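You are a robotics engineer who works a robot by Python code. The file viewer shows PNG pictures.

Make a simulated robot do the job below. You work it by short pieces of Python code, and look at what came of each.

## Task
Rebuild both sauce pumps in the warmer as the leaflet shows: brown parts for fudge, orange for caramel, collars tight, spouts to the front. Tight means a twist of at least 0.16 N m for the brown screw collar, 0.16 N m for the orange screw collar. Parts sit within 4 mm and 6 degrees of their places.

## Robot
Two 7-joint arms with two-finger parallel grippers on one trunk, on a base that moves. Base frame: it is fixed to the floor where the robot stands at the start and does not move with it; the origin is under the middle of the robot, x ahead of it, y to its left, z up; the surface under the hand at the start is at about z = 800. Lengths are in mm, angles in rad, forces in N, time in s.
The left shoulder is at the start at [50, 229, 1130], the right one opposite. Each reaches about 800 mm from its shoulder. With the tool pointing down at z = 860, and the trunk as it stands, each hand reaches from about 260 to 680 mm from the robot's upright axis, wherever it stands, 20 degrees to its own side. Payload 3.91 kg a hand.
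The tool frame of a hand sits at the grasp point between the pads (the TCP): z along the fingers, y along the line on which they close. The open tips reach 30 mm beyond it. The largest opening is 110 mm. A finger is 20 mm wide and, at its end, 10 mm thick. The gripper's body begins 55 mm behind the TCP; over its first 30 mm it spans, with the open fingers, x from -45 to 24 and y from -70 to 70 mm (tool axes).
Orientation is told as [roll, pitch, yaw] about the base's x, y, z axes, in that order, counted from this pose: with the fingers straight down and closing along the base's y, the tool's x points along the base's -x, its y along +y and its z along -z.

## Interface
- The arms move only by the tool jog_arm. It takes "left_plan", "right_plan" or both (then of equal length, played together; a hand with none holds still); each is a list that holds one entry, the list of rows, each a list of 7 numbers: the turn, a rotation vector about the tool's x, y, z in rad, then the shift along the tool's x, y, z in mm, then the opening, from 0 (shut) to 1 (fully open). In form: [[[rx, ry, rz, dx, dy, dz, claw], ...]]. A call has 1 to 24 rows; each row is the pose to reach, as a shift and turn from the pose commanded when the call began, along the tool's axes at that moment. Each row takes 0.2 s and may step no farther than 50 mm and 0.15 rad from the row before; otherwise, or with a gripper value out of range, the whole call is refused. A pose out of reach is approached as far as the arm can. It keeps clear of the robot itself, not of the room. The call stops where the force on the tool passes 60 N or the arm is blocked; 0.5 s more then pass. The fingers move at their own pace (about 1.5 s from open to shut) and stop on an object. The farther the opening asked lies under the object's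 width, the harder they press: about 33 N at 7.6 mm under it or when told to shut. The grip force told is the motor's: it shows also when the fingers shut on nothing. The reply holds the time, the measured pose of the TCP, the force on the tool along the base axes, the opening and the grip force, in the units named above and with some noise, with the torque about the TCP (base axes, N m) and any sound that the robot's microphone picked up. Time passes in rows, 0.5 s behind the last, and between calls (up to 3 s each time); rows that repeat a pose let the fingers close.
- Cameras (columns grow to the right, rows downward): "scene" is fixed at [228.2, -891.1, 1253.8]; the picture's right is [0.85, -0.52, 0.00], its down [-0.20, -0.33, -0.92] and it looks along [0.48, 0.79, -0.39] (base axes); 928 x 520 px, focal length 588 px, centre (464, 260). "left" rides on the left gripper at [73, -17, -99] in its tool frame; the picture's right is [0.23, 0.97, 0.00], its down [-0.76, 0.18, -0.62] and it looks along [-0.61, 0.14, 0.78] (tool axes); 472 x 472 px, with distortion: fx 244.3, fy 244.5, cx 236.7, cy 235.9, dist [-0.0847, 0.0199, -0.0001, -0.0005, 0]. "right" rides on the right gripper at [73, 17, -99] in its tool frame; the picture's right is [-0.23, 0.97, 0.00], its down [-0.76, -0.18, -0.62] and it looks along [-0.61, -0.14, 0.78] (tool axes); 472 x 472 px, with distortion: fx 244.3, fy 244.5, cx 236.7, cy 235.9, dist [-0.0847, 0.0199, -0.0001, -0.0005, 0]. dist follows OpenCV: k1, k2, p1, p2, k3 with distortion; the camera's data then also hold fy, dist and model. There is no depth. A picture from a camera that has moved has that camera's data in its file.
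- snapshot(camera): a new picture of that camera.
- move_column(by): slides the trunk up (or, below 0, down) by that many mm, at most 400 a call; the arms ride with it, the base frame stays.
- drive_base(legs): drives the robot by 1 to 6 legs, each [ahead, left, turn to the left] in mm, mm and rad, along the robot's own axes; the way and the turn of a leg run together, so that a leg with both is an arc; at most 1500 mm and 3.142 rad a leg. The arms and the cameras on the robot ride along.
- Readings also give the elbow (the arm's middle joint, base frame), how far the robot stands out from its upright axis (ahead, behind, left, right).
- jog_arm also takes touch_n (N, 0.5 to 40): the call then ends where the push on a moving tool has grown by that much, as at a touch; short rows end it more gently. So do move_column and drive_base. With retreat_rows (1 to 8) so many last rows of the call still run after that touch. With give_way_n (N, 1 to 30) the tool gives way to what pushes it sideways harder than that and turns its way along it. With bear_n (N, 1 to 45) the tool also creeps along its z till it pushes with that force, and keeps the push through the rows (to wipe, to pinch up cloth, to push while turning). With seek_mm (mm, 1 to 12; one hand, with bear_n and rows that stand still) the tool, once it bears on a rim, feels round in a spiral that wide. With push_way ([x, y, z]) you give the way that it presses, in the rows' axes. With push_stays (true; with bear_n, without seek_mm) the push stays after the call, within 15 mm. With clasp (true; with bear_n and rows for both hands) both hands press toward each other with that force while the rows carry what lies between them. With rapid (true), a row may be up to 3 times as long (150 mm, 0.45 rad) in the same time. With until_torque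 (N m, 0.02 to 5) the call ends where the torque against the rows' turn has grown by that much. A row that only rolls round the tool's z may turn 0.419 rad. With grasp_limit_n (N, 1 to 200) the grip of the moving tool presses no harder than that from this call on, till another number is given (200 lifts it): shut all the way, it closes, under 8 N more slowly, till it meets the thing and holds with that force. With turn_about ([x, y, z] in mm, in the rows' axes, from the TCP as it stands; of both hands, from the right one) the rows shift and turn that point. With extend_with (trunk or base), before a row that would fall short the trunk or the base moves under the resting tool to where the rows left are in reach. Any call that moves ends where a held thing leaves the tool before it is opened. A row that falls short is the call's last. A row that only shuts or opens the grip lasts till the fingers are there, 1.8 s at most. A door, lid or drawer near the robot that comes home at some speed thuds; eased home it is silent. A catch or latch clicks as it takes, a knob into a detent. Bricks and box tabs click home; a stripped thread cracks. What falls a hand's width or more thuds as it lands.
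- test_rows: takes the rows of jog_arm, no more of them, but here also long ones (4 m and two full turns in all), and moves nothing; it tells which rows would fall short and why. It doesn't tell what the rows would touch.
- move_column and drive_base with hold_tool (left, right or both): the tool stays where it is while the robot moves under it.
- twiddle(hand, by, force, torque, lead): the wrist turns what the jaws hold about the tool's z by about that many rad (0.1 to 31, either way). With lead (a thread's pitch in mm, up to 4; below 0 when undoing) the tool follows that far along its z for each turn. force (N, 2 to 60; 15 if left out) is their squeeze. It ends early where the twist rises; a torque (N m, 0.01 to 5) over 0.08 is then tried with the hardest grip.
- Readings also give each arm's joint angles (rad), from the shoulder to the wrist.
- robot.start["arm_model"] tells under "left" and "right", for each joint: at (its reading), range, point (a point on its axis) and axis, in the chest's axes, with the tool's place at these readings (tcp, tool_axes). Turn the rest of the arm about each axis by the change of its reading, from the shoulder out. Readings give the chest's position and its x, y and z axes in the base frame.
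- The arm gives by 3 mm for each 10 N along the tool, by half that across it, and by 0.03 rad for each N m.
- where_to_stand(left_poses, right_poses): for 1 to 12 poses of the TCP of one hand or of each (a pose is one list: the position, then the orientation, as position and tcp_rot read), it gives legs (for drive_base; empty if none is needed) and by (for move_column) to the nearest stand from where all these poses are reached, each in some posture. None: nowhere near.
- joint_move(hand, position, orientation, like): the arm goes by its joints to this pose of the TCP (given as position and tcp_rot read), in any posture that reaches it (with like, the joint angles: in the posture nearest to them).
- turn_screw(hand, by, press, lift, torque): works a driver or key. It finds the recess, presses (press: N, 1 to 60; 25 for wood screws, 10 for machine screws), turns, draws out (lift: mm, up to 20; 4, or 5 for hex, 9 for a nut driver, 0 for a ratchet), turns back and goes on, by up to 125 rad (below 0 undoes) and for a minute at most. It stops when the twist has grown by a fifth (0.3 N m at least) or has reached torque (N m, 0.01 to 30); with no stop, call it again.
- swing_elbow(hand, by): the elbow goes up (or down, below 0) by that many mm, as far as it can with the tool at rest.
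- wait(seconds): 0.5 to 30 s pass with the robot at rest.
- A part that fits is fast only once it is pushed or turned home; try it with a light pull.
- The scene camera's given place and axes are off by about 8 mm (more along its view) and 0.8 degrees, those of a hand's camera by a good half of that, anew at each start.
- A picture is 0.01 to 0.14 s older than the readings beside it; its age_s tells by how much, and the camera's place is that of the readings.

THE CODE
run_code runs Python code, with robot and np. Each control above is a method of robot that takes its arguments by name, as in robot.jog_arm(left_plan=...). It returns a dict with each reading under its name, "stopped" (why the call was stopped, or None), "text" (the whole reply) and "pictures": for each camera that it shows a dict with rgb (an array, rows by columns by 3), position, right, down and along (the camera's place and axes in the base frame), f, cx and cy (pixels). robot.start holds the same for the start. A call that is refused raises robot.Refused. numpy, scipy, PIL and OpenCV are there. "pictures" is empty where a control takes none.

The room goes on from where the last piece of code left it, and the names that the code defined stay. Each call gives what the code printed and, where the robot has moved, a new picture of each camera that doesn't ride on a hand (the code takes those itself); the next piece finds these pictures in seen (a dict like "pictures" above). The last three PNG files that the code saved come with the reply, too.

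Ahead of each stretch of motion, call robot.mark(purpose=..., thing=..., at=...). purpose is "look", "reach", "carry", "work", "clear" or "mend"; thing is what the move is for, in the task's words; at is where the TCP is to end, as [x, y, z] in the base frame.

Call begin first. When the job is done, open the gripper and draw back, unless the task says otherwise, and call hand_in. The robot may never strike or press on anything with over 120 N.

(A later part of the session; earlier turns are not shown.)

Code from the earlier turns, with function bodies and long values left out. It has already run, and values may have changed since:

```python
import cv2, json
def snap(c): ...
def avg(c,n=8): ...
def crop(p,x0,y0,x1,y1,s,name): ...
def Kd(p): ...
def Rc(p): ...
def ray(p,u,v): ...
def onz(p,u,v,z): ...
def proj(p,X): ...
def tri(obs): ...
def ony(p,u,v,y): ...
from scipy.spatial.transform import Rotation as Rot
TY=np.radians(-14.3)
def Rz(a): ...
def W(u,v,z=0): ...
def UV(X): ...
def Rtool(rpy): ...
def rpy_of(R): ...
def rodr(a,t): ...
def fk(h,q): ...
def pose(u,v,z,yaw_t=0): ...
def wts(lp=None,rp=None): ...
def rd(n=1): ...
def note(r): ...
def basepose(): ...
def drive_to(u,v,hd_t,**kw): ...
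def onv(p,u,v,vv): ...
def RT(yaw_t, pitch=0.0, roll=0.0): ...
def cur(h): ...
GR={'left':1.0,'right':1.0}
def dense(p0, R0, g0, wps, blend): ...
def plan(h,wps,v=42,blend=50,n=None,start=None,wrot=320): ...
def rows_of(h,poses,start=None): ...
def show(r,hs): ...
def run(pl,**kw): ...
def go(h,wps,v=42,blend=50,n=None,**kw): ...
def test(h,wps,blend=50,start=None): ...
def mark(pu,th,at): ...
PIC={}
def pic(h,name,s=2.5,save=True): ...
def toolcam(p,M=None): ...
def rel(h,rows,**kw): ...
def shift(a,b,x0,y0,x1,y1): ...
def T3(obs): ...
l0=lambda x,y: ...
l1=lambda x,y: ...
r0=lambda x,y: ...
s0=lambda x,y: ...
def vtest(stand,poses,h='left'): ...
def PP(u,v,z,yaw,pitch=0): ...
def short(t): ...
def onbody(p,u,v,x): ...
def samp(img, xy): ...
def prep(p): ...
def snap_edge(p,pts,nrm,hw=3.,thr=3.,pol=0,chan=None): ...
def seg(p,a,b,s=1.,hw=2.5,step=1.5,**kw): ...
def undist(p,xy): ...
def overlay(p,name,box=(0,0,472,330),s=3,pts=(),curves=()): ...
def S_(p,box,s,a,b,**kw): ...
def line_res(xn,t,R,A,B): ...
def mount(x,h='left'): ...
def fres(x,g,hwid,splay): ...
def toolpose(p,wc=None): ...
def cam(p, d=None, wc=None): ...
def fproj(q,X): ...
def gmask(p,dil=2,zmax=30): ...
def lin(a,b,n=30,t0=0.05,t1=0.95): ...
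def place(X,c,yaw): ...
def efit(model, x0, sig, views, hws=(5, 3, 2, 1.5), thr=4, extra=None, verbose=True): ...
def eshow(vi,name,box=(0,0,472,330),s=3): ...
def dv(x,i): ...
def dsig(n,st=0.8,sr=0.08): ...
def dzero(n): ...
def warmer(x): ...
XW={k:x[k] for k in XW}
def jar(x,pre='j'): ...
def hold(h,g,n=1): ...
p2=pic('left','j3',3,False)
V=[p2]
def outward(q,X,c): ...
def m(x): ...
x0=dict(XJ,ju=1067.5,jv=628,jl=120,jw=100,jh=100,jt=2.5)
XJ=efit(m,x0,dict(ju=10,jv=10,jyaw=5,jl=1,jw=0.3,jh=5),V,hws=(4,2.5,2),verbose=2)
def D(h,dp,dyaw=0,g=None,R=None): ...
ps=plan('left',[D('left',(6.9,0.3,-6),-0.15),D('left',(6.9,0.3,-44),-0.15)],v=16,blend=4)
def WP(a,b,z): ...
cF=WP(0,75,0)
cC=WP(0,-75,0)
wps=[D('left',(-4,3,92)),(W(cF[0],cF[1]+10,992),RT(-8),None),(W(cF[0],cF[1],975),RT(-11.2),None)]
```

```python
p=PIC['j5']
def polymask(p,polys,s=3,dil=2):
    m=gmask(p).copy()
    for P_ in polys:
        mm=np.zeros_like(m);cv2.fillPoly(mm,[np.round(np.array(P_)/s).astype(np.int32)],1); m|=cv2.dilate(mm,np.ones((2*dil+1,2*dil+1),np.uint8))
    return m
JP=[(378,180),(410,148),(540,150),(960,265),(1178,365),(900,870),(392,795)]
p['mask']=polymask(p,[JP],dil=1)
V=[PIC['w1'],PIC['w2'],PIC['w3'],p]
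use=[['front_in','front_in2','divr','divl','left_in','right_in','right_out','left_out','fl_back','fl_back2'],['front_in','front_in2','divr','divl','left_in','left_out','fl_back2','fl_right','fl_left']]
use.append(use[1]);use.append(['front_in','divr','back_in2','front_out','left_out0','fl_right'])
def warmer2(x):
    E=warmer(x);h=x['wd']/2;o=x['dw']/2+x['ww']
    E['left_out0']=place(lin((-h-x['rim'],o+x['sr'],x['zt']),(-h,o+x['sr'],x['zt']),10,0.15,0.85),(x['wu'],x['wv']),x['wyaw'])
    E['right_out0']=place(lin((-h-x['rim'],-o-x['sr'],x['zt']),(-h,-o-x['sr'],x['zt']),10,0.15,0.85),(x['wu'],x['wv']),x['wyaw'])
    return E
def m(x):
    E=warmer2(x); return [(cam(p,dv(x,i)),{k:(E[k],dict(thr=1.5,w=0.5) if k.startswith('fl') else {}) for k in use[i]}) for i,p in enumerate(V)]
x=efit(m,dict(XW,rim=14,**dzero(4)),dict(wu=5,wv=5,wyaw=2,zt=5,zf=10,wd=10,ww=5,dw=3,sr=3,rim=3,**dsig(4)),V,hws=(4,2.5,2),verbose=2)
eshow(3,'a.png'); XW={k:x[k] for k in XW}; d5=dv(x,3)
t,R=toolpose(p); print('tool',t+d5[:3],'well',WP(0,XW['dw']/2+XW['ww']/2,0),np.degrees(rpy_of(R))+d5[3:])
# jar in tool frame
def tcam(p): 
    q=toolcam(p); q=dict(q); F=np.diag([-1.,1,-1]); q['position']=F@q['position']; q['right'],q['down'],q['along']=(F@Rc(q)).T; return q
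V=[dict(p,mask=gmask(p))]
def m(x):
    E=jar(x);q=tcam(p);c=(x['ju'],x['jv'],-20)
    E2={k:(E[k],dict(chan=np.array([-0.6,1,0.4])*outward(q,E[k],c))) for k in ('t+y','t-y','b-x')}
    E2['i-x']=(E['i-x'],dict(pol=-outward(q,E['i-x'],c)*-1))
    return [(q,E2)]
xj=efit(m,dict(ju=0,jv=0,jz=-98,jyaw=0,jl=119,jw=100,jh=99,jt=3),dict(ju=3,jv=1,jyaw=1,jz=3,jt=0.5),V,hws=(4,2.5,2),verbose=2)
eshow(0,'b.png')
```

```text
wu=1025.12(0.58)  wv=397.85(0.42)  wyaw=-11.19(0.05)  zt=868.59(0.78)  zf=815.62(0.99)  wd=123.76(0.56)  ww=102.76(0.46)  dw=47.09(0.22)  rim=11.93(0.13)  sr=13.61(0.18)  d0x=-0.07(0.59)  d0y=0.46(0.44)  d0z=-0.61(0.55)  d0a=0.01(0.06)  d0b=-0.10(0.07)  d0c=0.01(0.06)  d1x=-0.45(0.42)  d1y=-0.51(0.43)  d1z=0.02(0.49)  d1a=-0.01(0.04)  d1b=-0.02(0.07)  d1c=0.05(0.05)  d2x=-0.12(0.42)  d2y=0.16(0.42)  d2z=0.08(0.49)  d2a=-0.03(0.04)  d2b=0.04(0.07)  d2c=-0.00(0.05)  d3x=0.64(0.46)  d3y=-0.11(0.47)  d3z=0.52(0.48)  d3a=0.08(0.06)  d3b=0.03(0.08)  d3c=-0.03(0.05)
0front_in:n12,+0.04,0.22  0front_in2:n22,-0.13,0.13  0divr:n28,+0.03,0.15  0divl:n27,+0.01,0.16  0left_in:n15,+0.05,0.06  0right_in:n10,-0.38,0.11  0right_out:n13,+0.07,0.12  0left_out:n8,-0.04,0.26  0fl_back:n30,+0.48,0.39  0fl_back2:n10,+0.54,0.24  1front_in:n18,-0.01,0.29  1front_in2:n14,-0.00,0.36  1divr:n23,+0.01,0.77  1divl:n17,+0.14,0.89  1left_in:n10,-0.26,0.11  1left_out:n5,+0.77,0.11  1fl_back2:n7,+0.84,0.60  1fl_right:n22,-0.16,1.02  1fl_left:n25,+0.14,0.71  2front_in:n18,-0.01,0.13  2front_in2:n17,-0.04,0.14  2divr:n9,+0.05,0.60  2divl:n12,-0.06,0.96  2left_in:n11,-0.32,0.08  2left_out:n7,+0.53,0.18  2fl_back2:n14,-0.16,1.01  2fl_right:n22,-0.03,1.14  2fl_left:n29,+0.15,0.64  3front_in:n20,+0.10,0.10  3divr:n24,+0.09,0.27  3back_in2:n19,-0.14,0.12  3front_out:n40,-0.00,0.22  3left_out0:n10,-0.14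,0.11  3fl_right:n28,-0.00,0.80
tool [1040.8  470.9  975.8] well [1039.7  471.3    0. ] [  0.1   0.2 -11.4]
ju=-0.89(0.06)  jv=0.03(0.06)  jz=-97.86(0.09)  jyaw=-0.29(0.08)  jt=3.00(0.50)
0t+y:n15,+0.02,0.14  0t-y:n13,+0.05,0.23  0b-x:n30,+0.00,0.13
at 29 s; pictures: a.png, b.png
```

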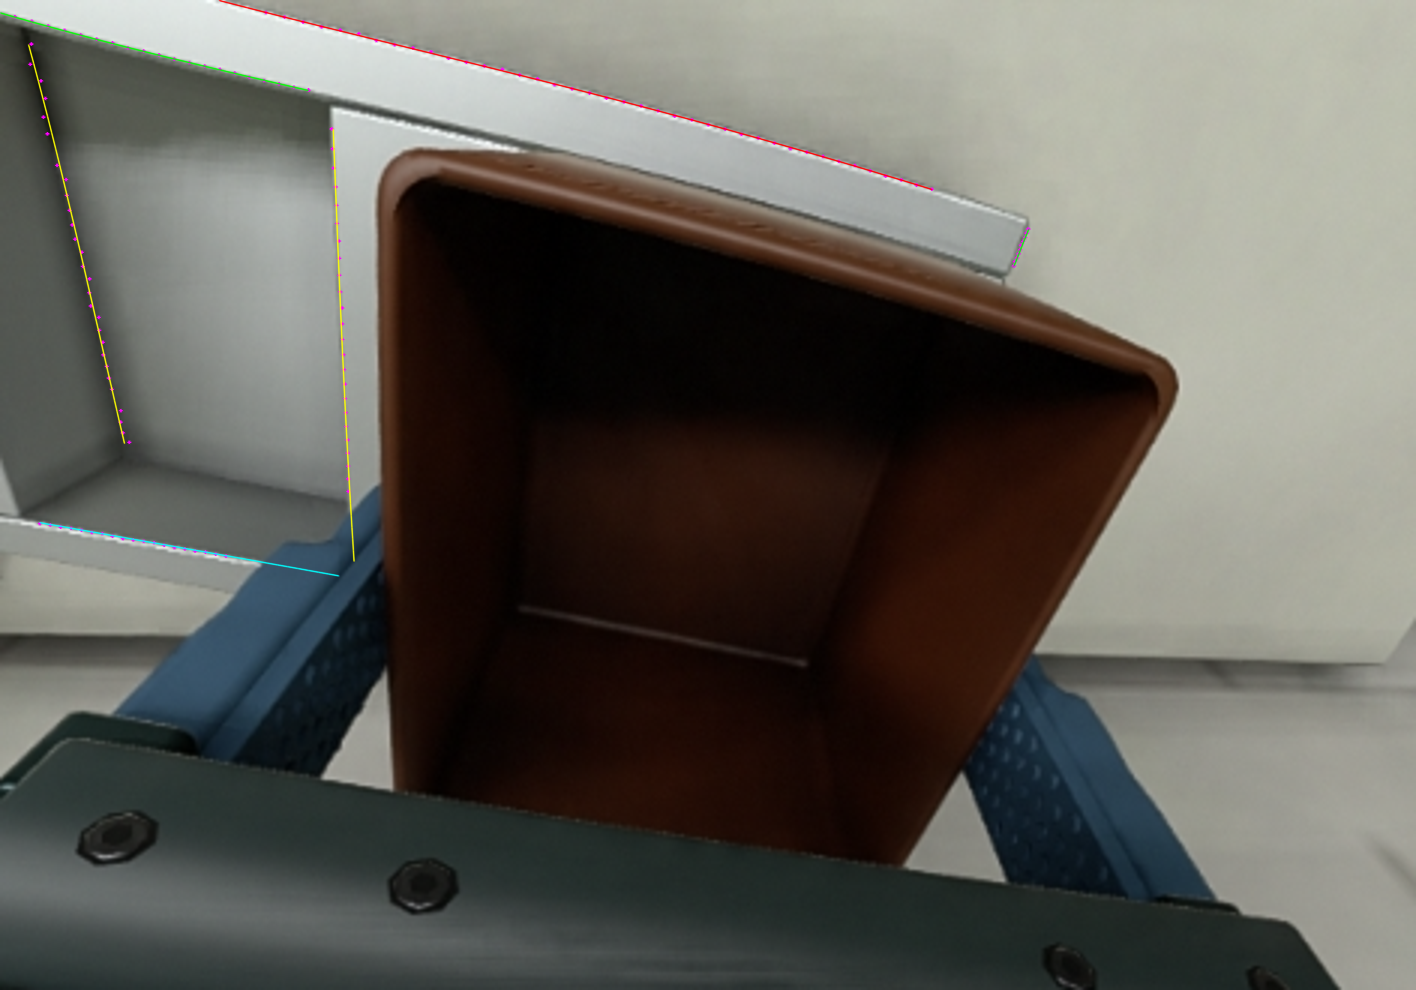

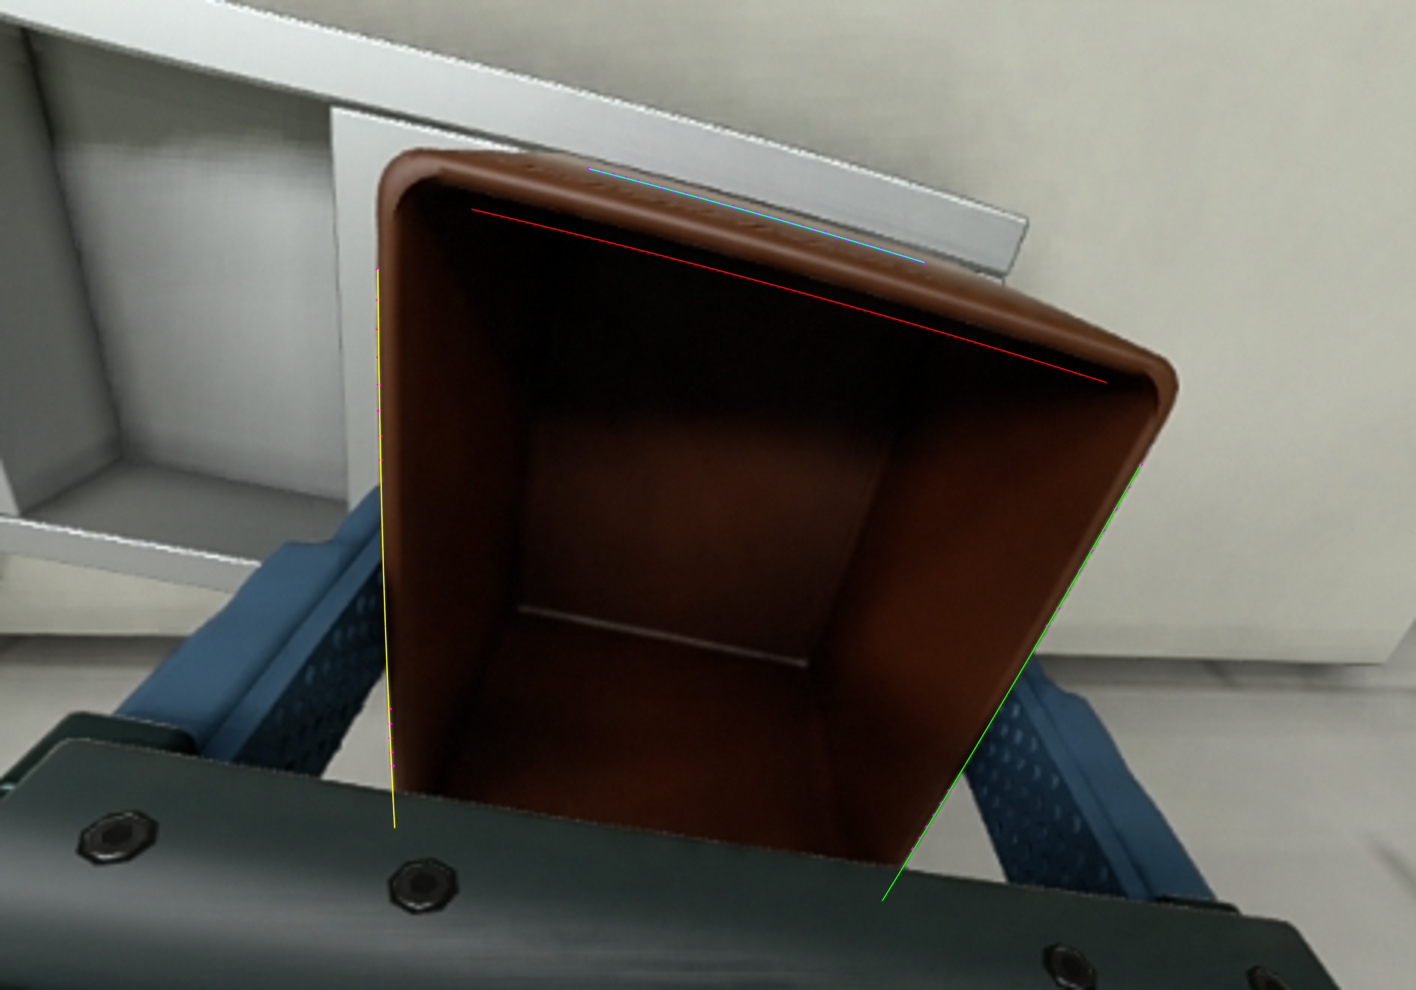

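```python
def lower(h,dxy,dz,touch=5,dyaw=0,first=3,step=12,R=None,**kw):
    p,R0=cur(h);R1=Rz(np.radians(dyaw))@R0 if R is None else R;g=GR[h]
    zs=np.r_[first,np.linspace(first,dz,max(1,int(np.ceil((dz-first)/step)))+1)[1:]]
    return run({h:[(p+Rz(TY)@np.array([dxy[0],dxy[1],-z]),R1,g) for z in zs]},touch_n=touch,**kw)
r=lower('left',(0.8,0.0),67,touch=5,dyaw=0.3)
p=pic('left','j6',2)
```

```text
left uvz [1040.2  471.5  966.7] rpy [ -0.3   0.3 -11.2] F [ 0.4 -0.6  0.8] M [-0.13, 0.13, 0.04] w 99.7 gf 33.0 q [1.17, 1.48, -0.95, 0.76, -1.75, 1.7, -2.69] elb [ 792.4  634.  1124.3]
  t 30.2 stopped stopped in row 3 (left hand): the force on the tool changed by as much as was asked; the commanded pose now lies on the row's line, as far along as the tool got {"left joints allow a turn about the tool's z of": [0.175, -5.585], 'stopped in row 3 (left hand)': "the force on the tool changed by as much as was asked; the commanded pose now lies on the row's line, as far along as the tool got"}
j6 mount [ 72.2 -17.  -99.2]
at 30 s; pictures: scene, j6.png
```

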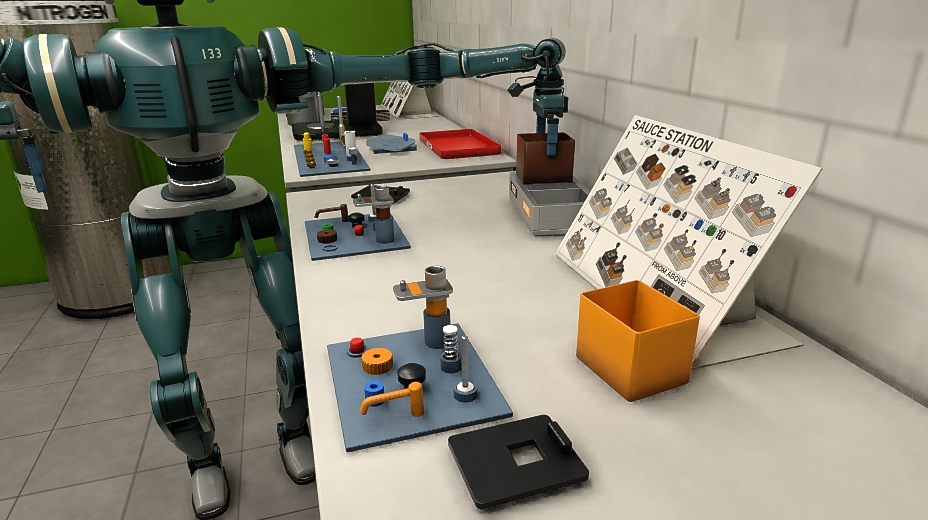

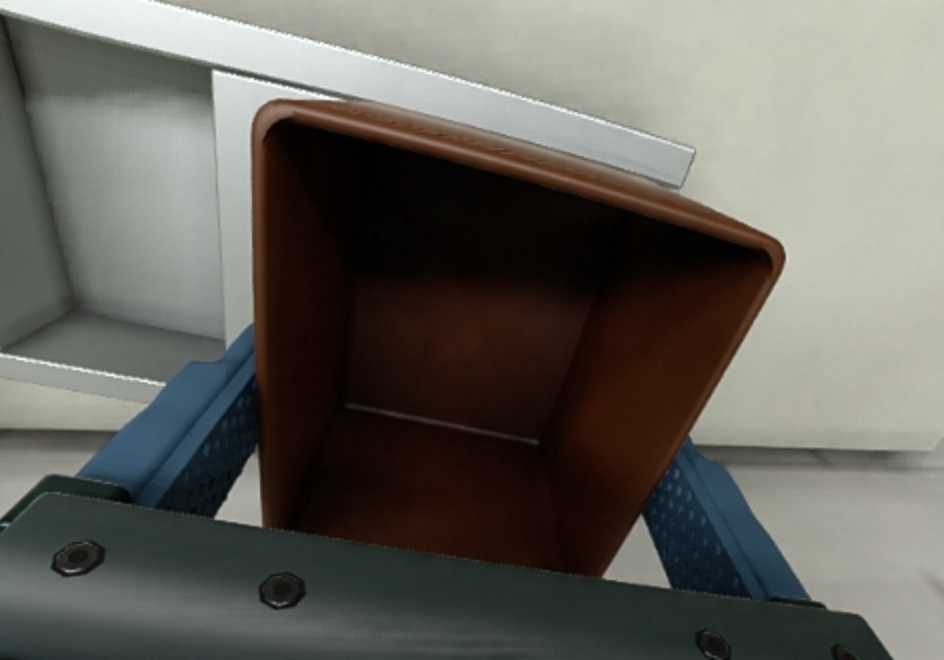

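```python
def locate(p,names,model=None,sr=0.08,st=2,hws=(4,2.5,2),verbose=1):
    E=(model or warmer2)(XW)
    m=lambda x:[(cam(p,dv(x,0)),{k:(E[k],dict(thr=1.5,w=0.5) if k.startswith('fl') else {}) for k in names})]
    x=efit(m,dzero(1),dsig(1,st,sr),[p],hws=hws,verbose=verbose); d=dv(x,0); t,R=toolpose(p)
    return t+d[:3],Rot.from_rotvec(np.radians(d[3:])).as_matrix()@R
def inW(X): return Rz(-np.radians(XW['wyaw']))@(np.array(X)-[XW['wu'],XW['wv'],0])
for nm in ('j5','j6'):
    p=PIC[nm];p['mask']=polymask(p,[JP],dil=1)
    t,R=locate(p,use[3],verbose=2); print(inW(t),inW(t+R@[0,0,98]),np.degrees(rpy_of(R)))
crop(PIC['j6'],110,30,400,140,5,'a.png')
crop(PIC['w2'],190,30,380,130,7,'b.png')
```

```text
d0x=0.66(0.15)  d0y=-0.12(0.16)  d0z=0.54(0.18)  d0a=0.08(0.06)  d0b=0.03(0.07)  d0c=-0.04(0.03)
0front_in:n20,+0.09,0.10  0divr:n24,+0.08,0.27  0back_in2:n19,-0.15,0.12  0front_out:n40,+0.01,0.21  0left_out0:n10,-0.12,0.11  0fl_right:n28,-0.00,0.80
[  1.3  74.7 975.8] [  0.9  74.8 877.8] [  0.1   0.2 -11.4]
d0x=0.32(0.14)  d0y=-0.39(0.15)  d0z=0.34(0.17)  d0a=0.10(0.06)  d0b=0.05(0.07)  d0c=0.01(0.03)
0front_in:n18,+0.12,0.10  0divr:n24,+0.11,0.30  0back_in2:n19,-0.18,0.10  0front_out:n39,-0.01,0.23  0left_out0:n10,-0.19,0.12  0fl_right:n28,+0.21,0.89
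[  1.3  74.7 967.1] [  0.7  74.4 869.1] [ -0.2   0.3 -11.3]
at 30 s; pictures: a.png, b.png
```

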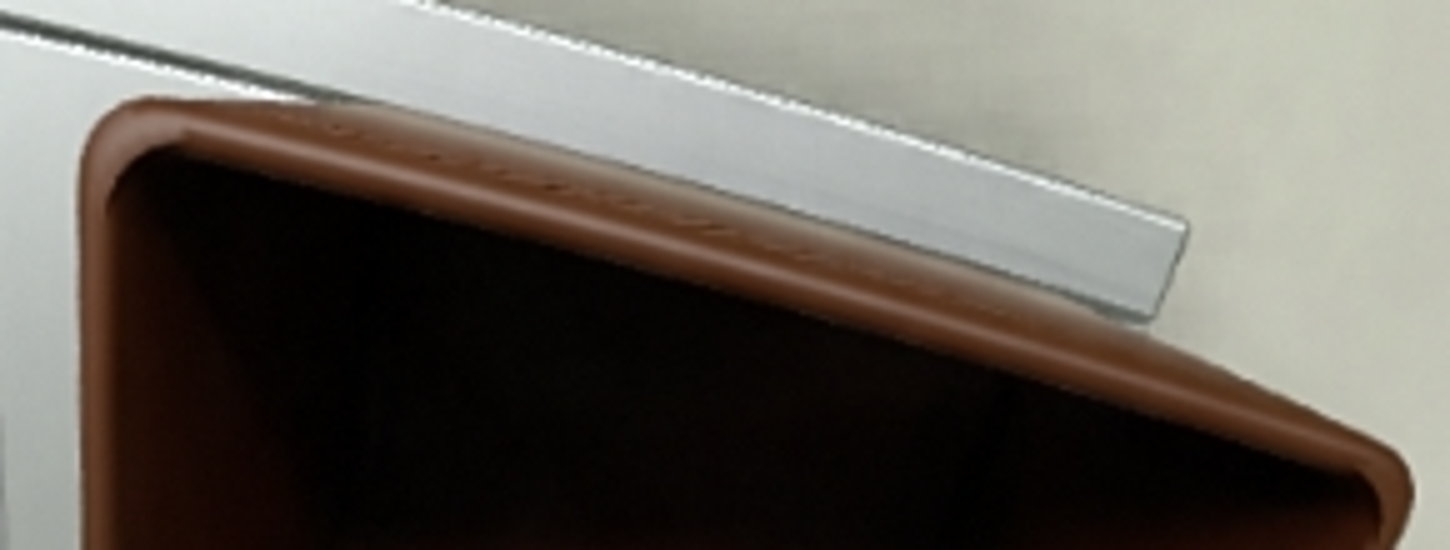

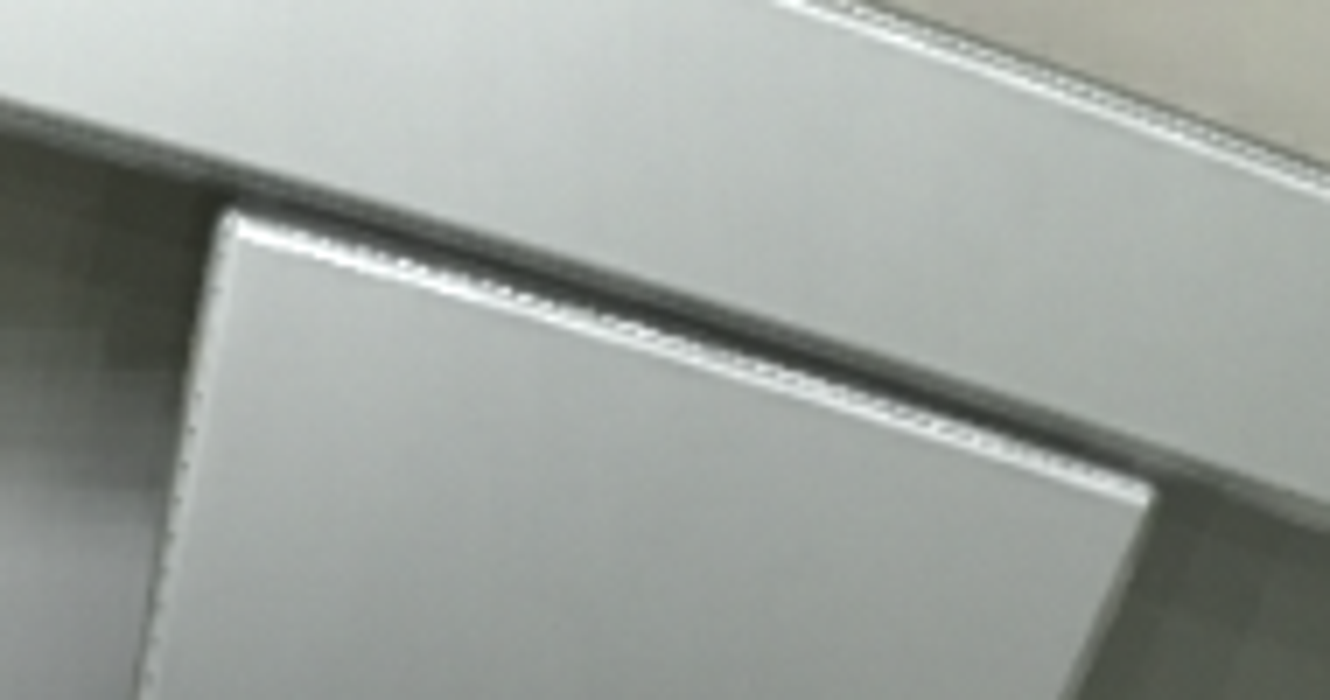

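```python
def wd(a,b): return (Rz(np.radians(XW['wyaw']))@np.array([a,b,0]))[:2]
r=lower('left',wd(1.4,0.5),58,touch=6,dyaw=0.2,first=-0.7)
p=pic('left','j7',2)
```

```text
left uvz [1042.3  470.5  967.2] rpy [ -0.1   0.3 -11. ] F [ 0.9  0.2 -1.6] M [0.0, -0.04, 0.0] w 99.7 gf 32.9 q [1.18, 1.46, -0.94, 0.74, -1.77, 1.71, -2.7] elb [ 790.4  632.  1123.9]
  t 31.4 stopped stopped in row 2 (left hand): the force on the tool changed by as much as was asked; the commanded pose now lies on the row's line, as far along as the tool got {"left joints allow a turn about the tool's z of": [0.175, -5.585], 'stopped in row 2 (left hand)': "the force on the tool changed by as much as was asked; the commanded pose now lies on the row's line, as far along as the tool got"}
j7 mount [ 71.8 -17.1 -98.6]
at 31 s; pictures: scene, j7.png
```

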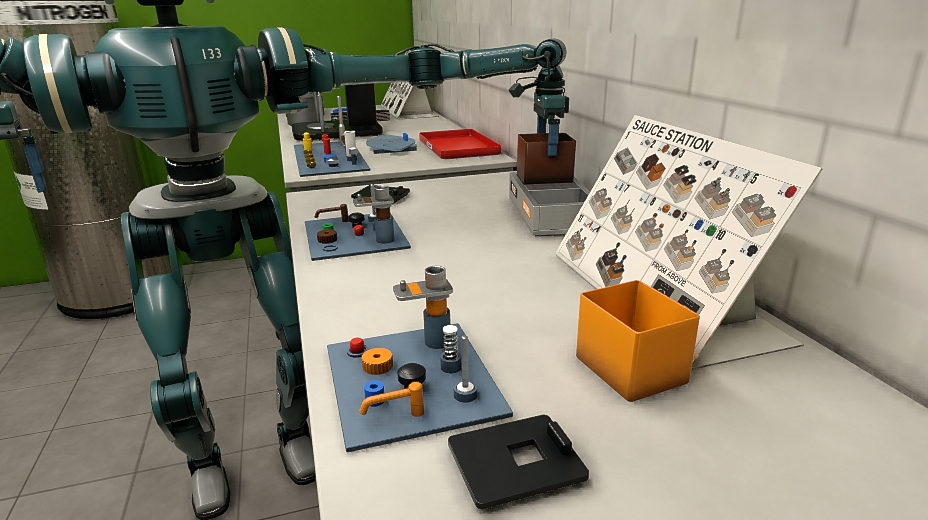

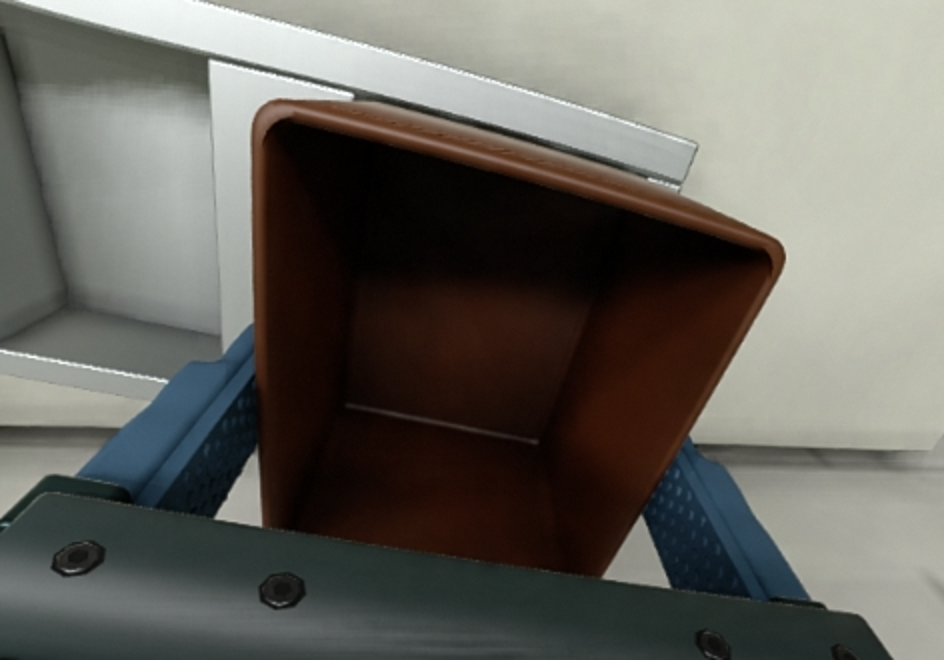

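```python
p=PIC['j7'];p['mask']=polymask(p,[JP],dil=1)
t,R=locate(p,use[3],verbose=1); print(inW(t),inW(t+R@[0,0,98]),np.degrees(rpy_of(R)))
q=cam(p); 
crop(p,150,35,370,115,6.5,'a.png')
print(r['text'])
```

```text
d0x=0.06(0.14)  d0y=0.46(0.15)  d0z=-0.77(0.17)  d0a=0.09(0.06)  d0b=0.05(0.07)  d0c=-0.03(0.03)
n 132 med|r| 0.19
[  3.4  75.1 966.3] [  2.7  75.1 868.3] [  0.    0.4 -11. ]
time: 31.4
left_position: [1126.2, 198.5, 967.2]
left_tcp_rot: [-0.001, 0.006, -0.441]
left_wrist_force: [0.9, 0.0, -1.6]
left_moment: [-0.01, -0.04, 0.0]
left_gripper_width: 99.7
left_gripper_force: 32.9
left_joint angles: [1.18, 1.464, -0.941, 0.74, -1.773, 1.707, -2.698]
left_elbow: [922.0, 417.2, 1123.9]
right_position: [71.5, 194.0, 1035.5]
right_tcp_rot: [0.0, 0.001, -1.632]
right_wrist_force: [0.1, 0.4, 0.0]
right_moment: [-0.06, 0.0, -0.01]
right_gripper_width: 110.2
right_gripper_force: 0.1
right_joint angles: [-0.374, 2.236, 0.422, 2.066, -1.031, 1.264, -2.464]
right_elbow: [-81.7, 437.8, 1308.0]
left joints allow a turn about the tool's z of: [0.175, -5.585]
trunk travel left (down, up): [-350.0, 153.0]
robot x, y, heading: [395.1, 546.7, -1.635]
stands out: [423.0, 295.0, 801.0, 543.0]
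chest position: [395.4, 549.6, 1129.6]
chest axes: [[-0.0621, -0.9981, 0.0001], [0.9981, -0.0621, 0.0001], [-0.0001, 0.0001, 1.0]]
stopped in row 2 (left hand): the force on the tool changed by as much as was asked; the commanded pose now lies on the row's line, as far along as the tool got
at 31 s; pictures: a.png
```

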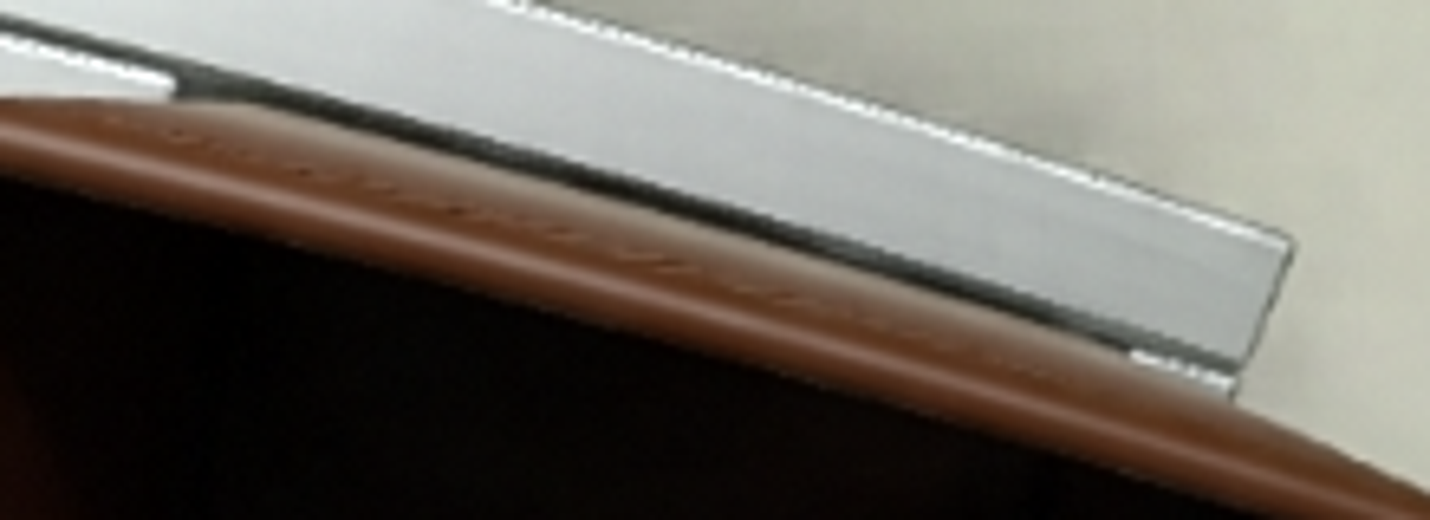

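```python
p0,R0_=cur('left'); d=np.r_[wd(-0.9,0.0),0]
ps=[(p0+Rz(TY)@(d+[0,0,z]),R0_,GR['left']) for z in (1.2,1.0,-4,-16,-28,-40,-50,-57)]
r=run({'left':ps},touch_n=6)
p=pic('left','j8',2)
```

```text
left uvz [1041.   471.5  914.7] rpy [ -0.2   0.2 -10.9] F [ 0.8 -0.3  0.9] M [-0.07, -0.08, 0.05] w 99.7 gf 32.5 q [1.01, 1.48, -1.0, 0.76, -1.6, 1.54, -2.68] elb [ 789.2  635.2 1113.2]
  t 35.0 stopped stopped in row 8 (left hand): the force on the tool changed by as much as was asked; the commanded pose now lies on the row's line, as far along as the tool got {"left joints allow a turn about the tool's z of": [0.175, -5.585], 'stopped in row 8 (left hand)': "the force on the tool changed by as much as was asked; the commanded pose now lies on the row's line, as far along as the tool got"}
j8 mount [ 71.6 -18.3 -98.2]
at 35 s; pictures: scene, j8.png
```

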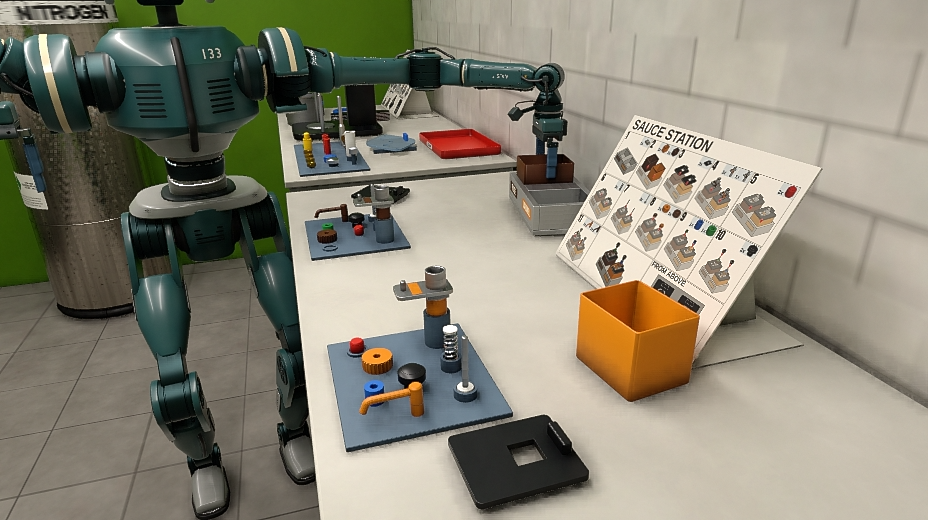

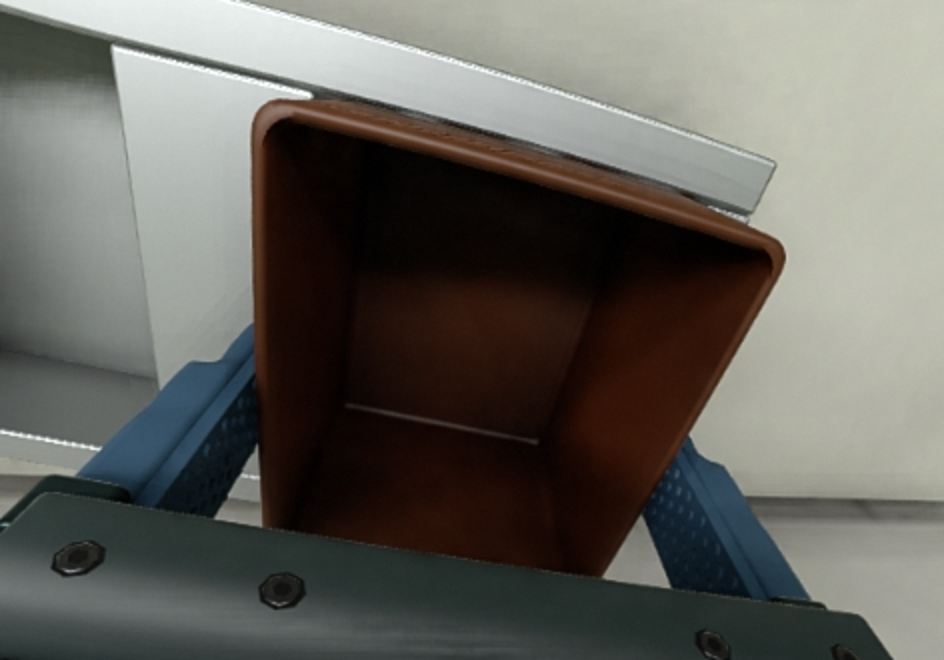

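```python
def pre(stand,X,yaw,pitch=0):
    # the pose that the hand needs now so that it is at X after a drive to stand
    u,v,hd=stand;c,h=basepose();dR=Rz(h-(TY+np.radians(hd)))
    c0=np.r_[c[:2],0]; return dR@(W(*X)-W(u,v))+c0,dR@RT(yaw,pitch)
def legs_to(stands):
    c,h=basepose();c=np.r_[c[:2],0];out=[]
    for u,v,hd in stands:
        th=TY+np.radians(hd)-h; d=(Rz(-h)@(W(u,v)-c))[:2]
        if abs(th)<0.005: th=0.;al=d
        else:
            V_=np.array([[np.sin(th),-(1-np.cos(th))],[1-np.cos(th),np.sin(th)]])/th; al=np.linalg.solve(V_,d)
        out.append([float(al[0]),float(al[1]),float(th)]);c=W(u,v);h+=th
    return out
def drive(stands):
    L=legs_to(stands); r=note(robot.drive_base(legs=L)); c,h=basepose()
    print('legs',np.round(L,2).tolist(),'stand',UV(c),np.degrees(h-TY).round(1)); show(r,['left']); return r
SA=(222,225,-90)
mark('clear','brown jar',W(1041,471,980))
r=rel('left',[[0,0,0,0,0,0,1.0]])
pp,RR=pre(SA,(840,-190,1000),97); print(UV(pp))
wps=[D('left',(0,0,75)),(pp,RR,1.0)]
test('left',wps,blend=30)
mark('reach','orange jar',W(857,-217,899))
r=go('left',wps,blend=30)
r=drive([(222,520,-90),SA])
p=pic('left','k1',3)
```

```text
left uvz [1040.3  472.3  914.6] rpy [ -0.2   0.2 -10.9] F [ 0.6 -0.6  0.5] M [0.03, -0.01, 0.0] w 110.1 gf 0.1 q [1.0, 1.48, -1.01, 0.77, -1.59, 1.53, -2.68] elb [ 792.2  638.2 1115.6]
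  t 35.5 stopped None {'left_mean force': [-0.08, 0.11, 0.76], 'right_mean force': [-0.01, 0.22, 0.23], "left joints allow a turn about the tool's z of": [0.175, -5.585]}
[ 932.   337.6 1000. ]
20 every row is in reach
left uvz [931.6 336.2 998.5] rpy [ -0.1  -0.3 107.6] F [-0.1 -0.2 -0.5] M [0.02, 0.01, -0.02] w 110.1 gf 0.0 q [1.18, 1.31, -0.81, 1.12, -1.84, 1.87, -0.14] elb [ 789.4  587.2 1106.1]
  t 39.9 stopped None {"left joints allow a turn about the tool's z of": [2.793, -3.142]}
legs [[107.45, -35.77, -0.19], [295.0, -0.0, 0.0]] stand [ 221.8  232.5 1128.9] -89.7
left uvz [ 843.  -181.   997.3] rpy [-0.2 -0.2 97. ] F [0.6 0.1 0.4] M [0.0, -0.01, 0.04] w 110.1 gf 0.1 q [1.18, 1.31, -0.82, 1.12, -1.84, 1.87, -0.15] elb [ 746.2   93.1 1105.5]
  t 42.9 stopped None {}
k1 mount [ 73.6 -16.9 -97.9]
at 43 s; pictures: scene, k1.png
```

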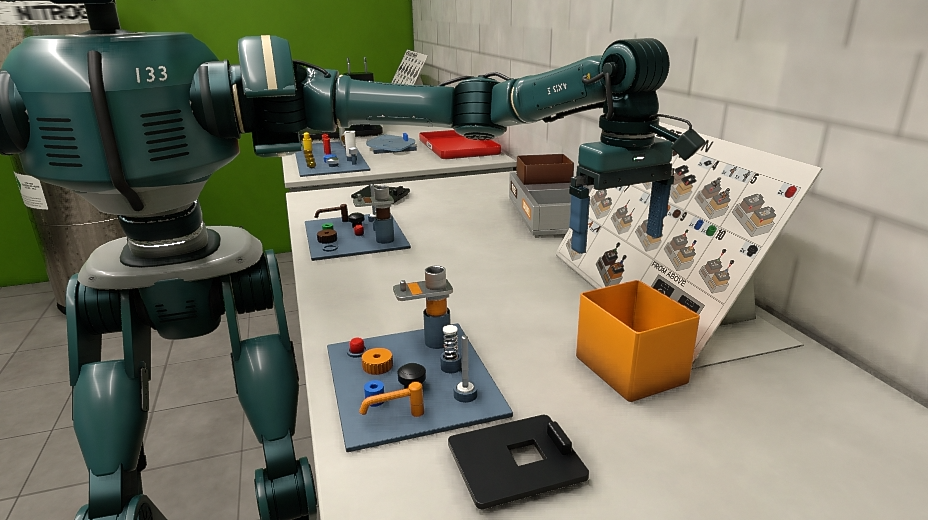

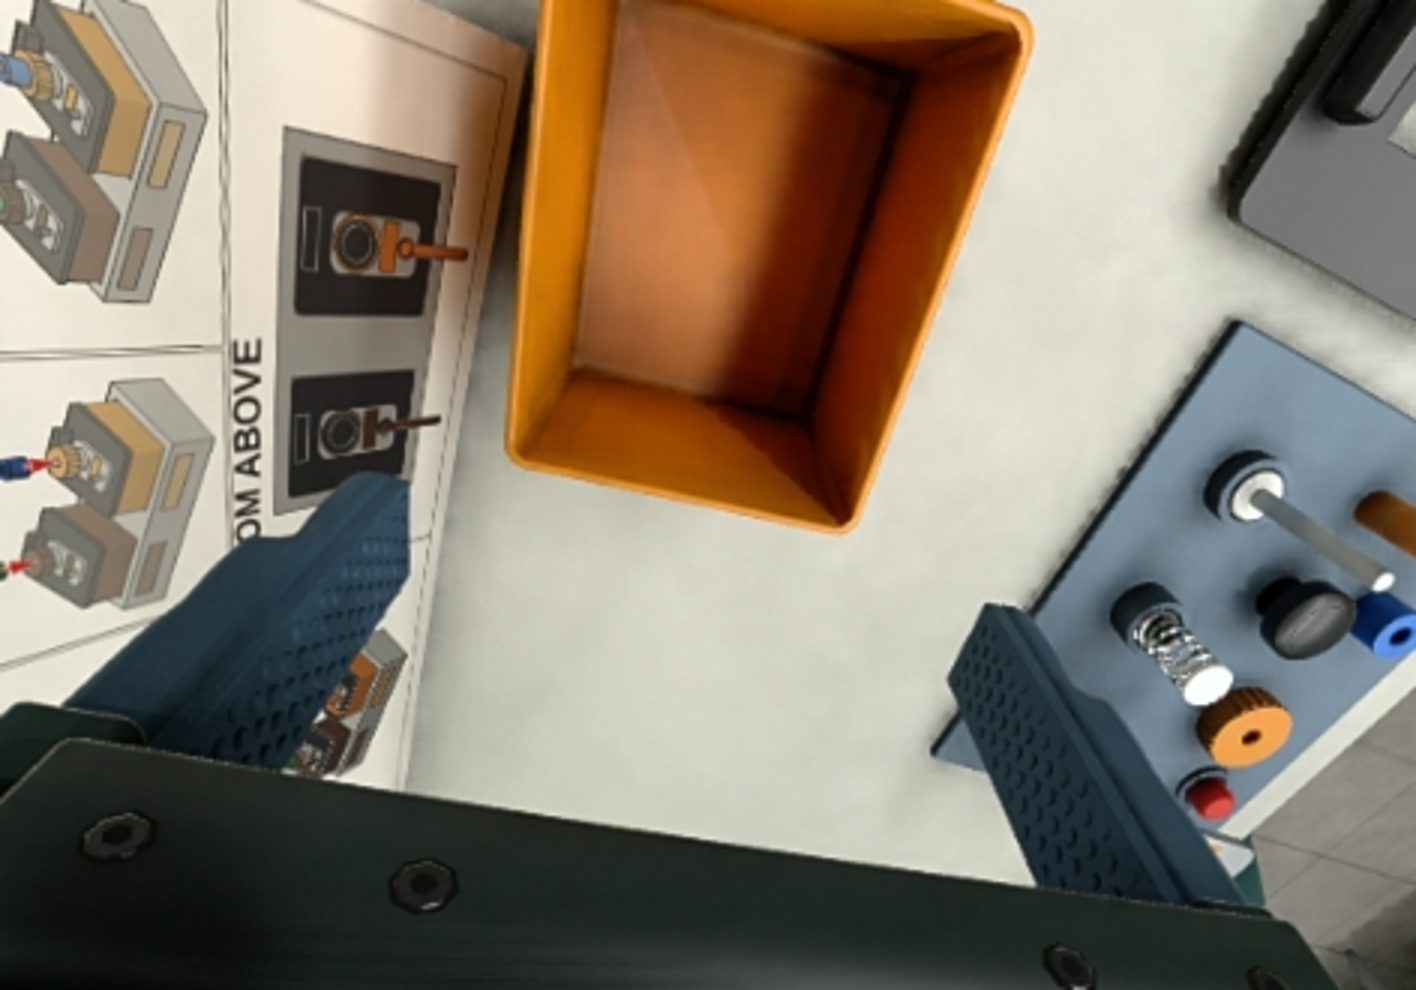

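```python
p=PIC['k1'];q=cam(p)
cs=[onz(q,u/3,v/3,899) for u,v in [(503,462),(852,537),(1037,12)]];print(cs)
print('leaflet',[onz(q,u/3,v/3,802) for u,v in [(528,48),(405,790)]])
c=(cs[0]+cs[2])/2
V=[p]
def jedge(x,q,names,c):
    E=jar(x); return {k:(E[k],dict(chan=np.array([-0.5,0,1])*outward(q,E[k],c))) for k in names}
def m(x):
    q=cam(V[0]); return [(q,jedge(x,q,('t+y','t-y','t+x','t-x'),(x['ju'],x['jv'],899)))]
XJ=efit(m,dict(ju=c[0],jv=c[1],jz=800,jyaw=97,jl=120,jw=100,jh=99,jt=2.5),dict(ju=10,jv=10,jyaw=5,jl=0.5,jw=0.3,jh=3),V,hws=(4,2.5,2),verbose=2)
eshow(0,'a.png')
```

```text
[array([ 894.5, -163.8,  899. ]), array([ 796., -176.,  899.]), array([ 811.9, -294.2,  899. ])]
leaflet [array([ 927.4, -255.4,  802. ]), array([927.8,  81.5, 802. ])]
ju=852.22(0.10)  jv=-228.62(0.36)  jyaw=96.97(0.10)  jl=120.00(0.50)  jw=99.99(0.29)  jh=98.61(0.62)
0t+y:n30,+0.02,0.11  0t-y:n26,+0.08,0.64  0t+x:n30,+0.00,0.11
at 43 s; pictures: a.png
```

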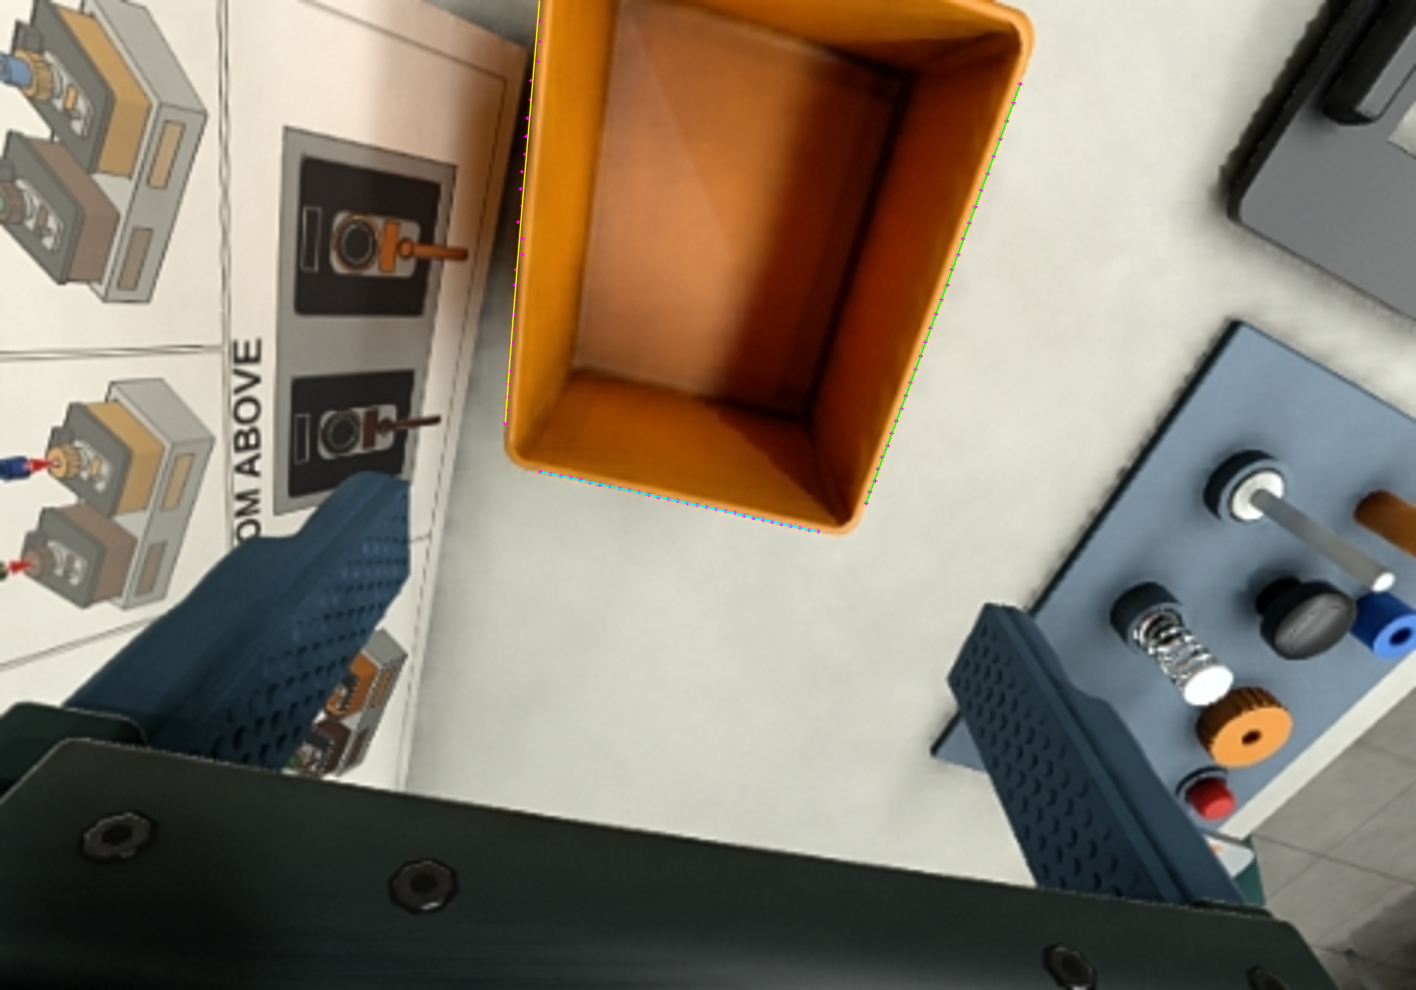

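```python
def to_rel(h,p,X):
    # world target for TCP at table point X, using the picture's own tool pose as reference
    t,R=toolpose(p); return cur(h)[0]+Rz(TY)@(np.array(X,float)-t)
mark('reach','orange jar',W(852,-228.6,899))
r=go('left',[(to_rel('left',p,(XJ['ju'],XJ['jv'],942)),RT(97),1.0)],v=30)
p=pic('left','k2',3,False);V=[p]
def m(x):
    q=cam(V[0]); return [(q,jedge(x,q,('t+y','t-y','t+x'),(x['ju'],x['jv'],899)))]
x=efit(m,XJ,dict(ju=10,jv=10,jyaw=5,jh=3),V,hws=(5,2.5,2),verbose=2)
eshow(0,'a.png'); print(toolpose(p)[0])
if np.hypot(x['ju']-XJ['ju'],x['jv']-XJ['jv'])<3.5:
    RR=RT(x['jyaw'])
    ps=plan('left',[(to_rel('left',p,(x['ju'],x['jv'],936)),RR,1.0),(to_rel('left',p,(x['ju'],x['jv'],899)),RR,1.0)],v=16,blend=4)
    r=run({'left':ps+[(ps[-1][0],ps[-1][1],0.8)]})
    p=pic('left','k3',3)
```

```text
left uvz [ 852.3 -227.2  942.2] rpy [-0.1 -0.3 97. ] F [-0.8  0.2  0. ] M [-0.02, -0.03, 0.0] w 110.1 gf 0.1 q [1.21, 1.12, -0.86, 0.83, -1.95, 1.74, -0.26] elb [ 725.5   42.6 1089.7]
  t 44.5 stopped None {"left joints allow a turn about the tool's z of": [2.618, -3.316]}
k2 mount [ 73.1 -16.5 -99.4]
ju=852.56(0.06)  jv=-227.16(0.16)  jyaw=96.91(0.09)  jh=98.51(0.14)
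0t+y:n30,+0.01,0.10  0t-y:n30,-0.01,0.43  0t+x:n30,+0.00,0.29
[ 852.1 -227.4  942.4]
left uvz [ 851.8 -227.3  899.8] rpy [ 0.   0.2 96.9] F [-0.4  0.2 -0.3] M [0.03, 0.01, -0.02] w 99.5 gf 33.3 q [1.11, 1.11, -0.86, 0.82, -1.91, 1.64, -0.26] elb [ 722.6   44.1 1075.4]
  t 46.2 stopped None {"left joints allow a turn about the tool's z of": [2.618, -3.316]}
k3 mount [ 73.7 -16.6 -98.8]
at 46 s; pictures: scene, a.png, k3.png
```

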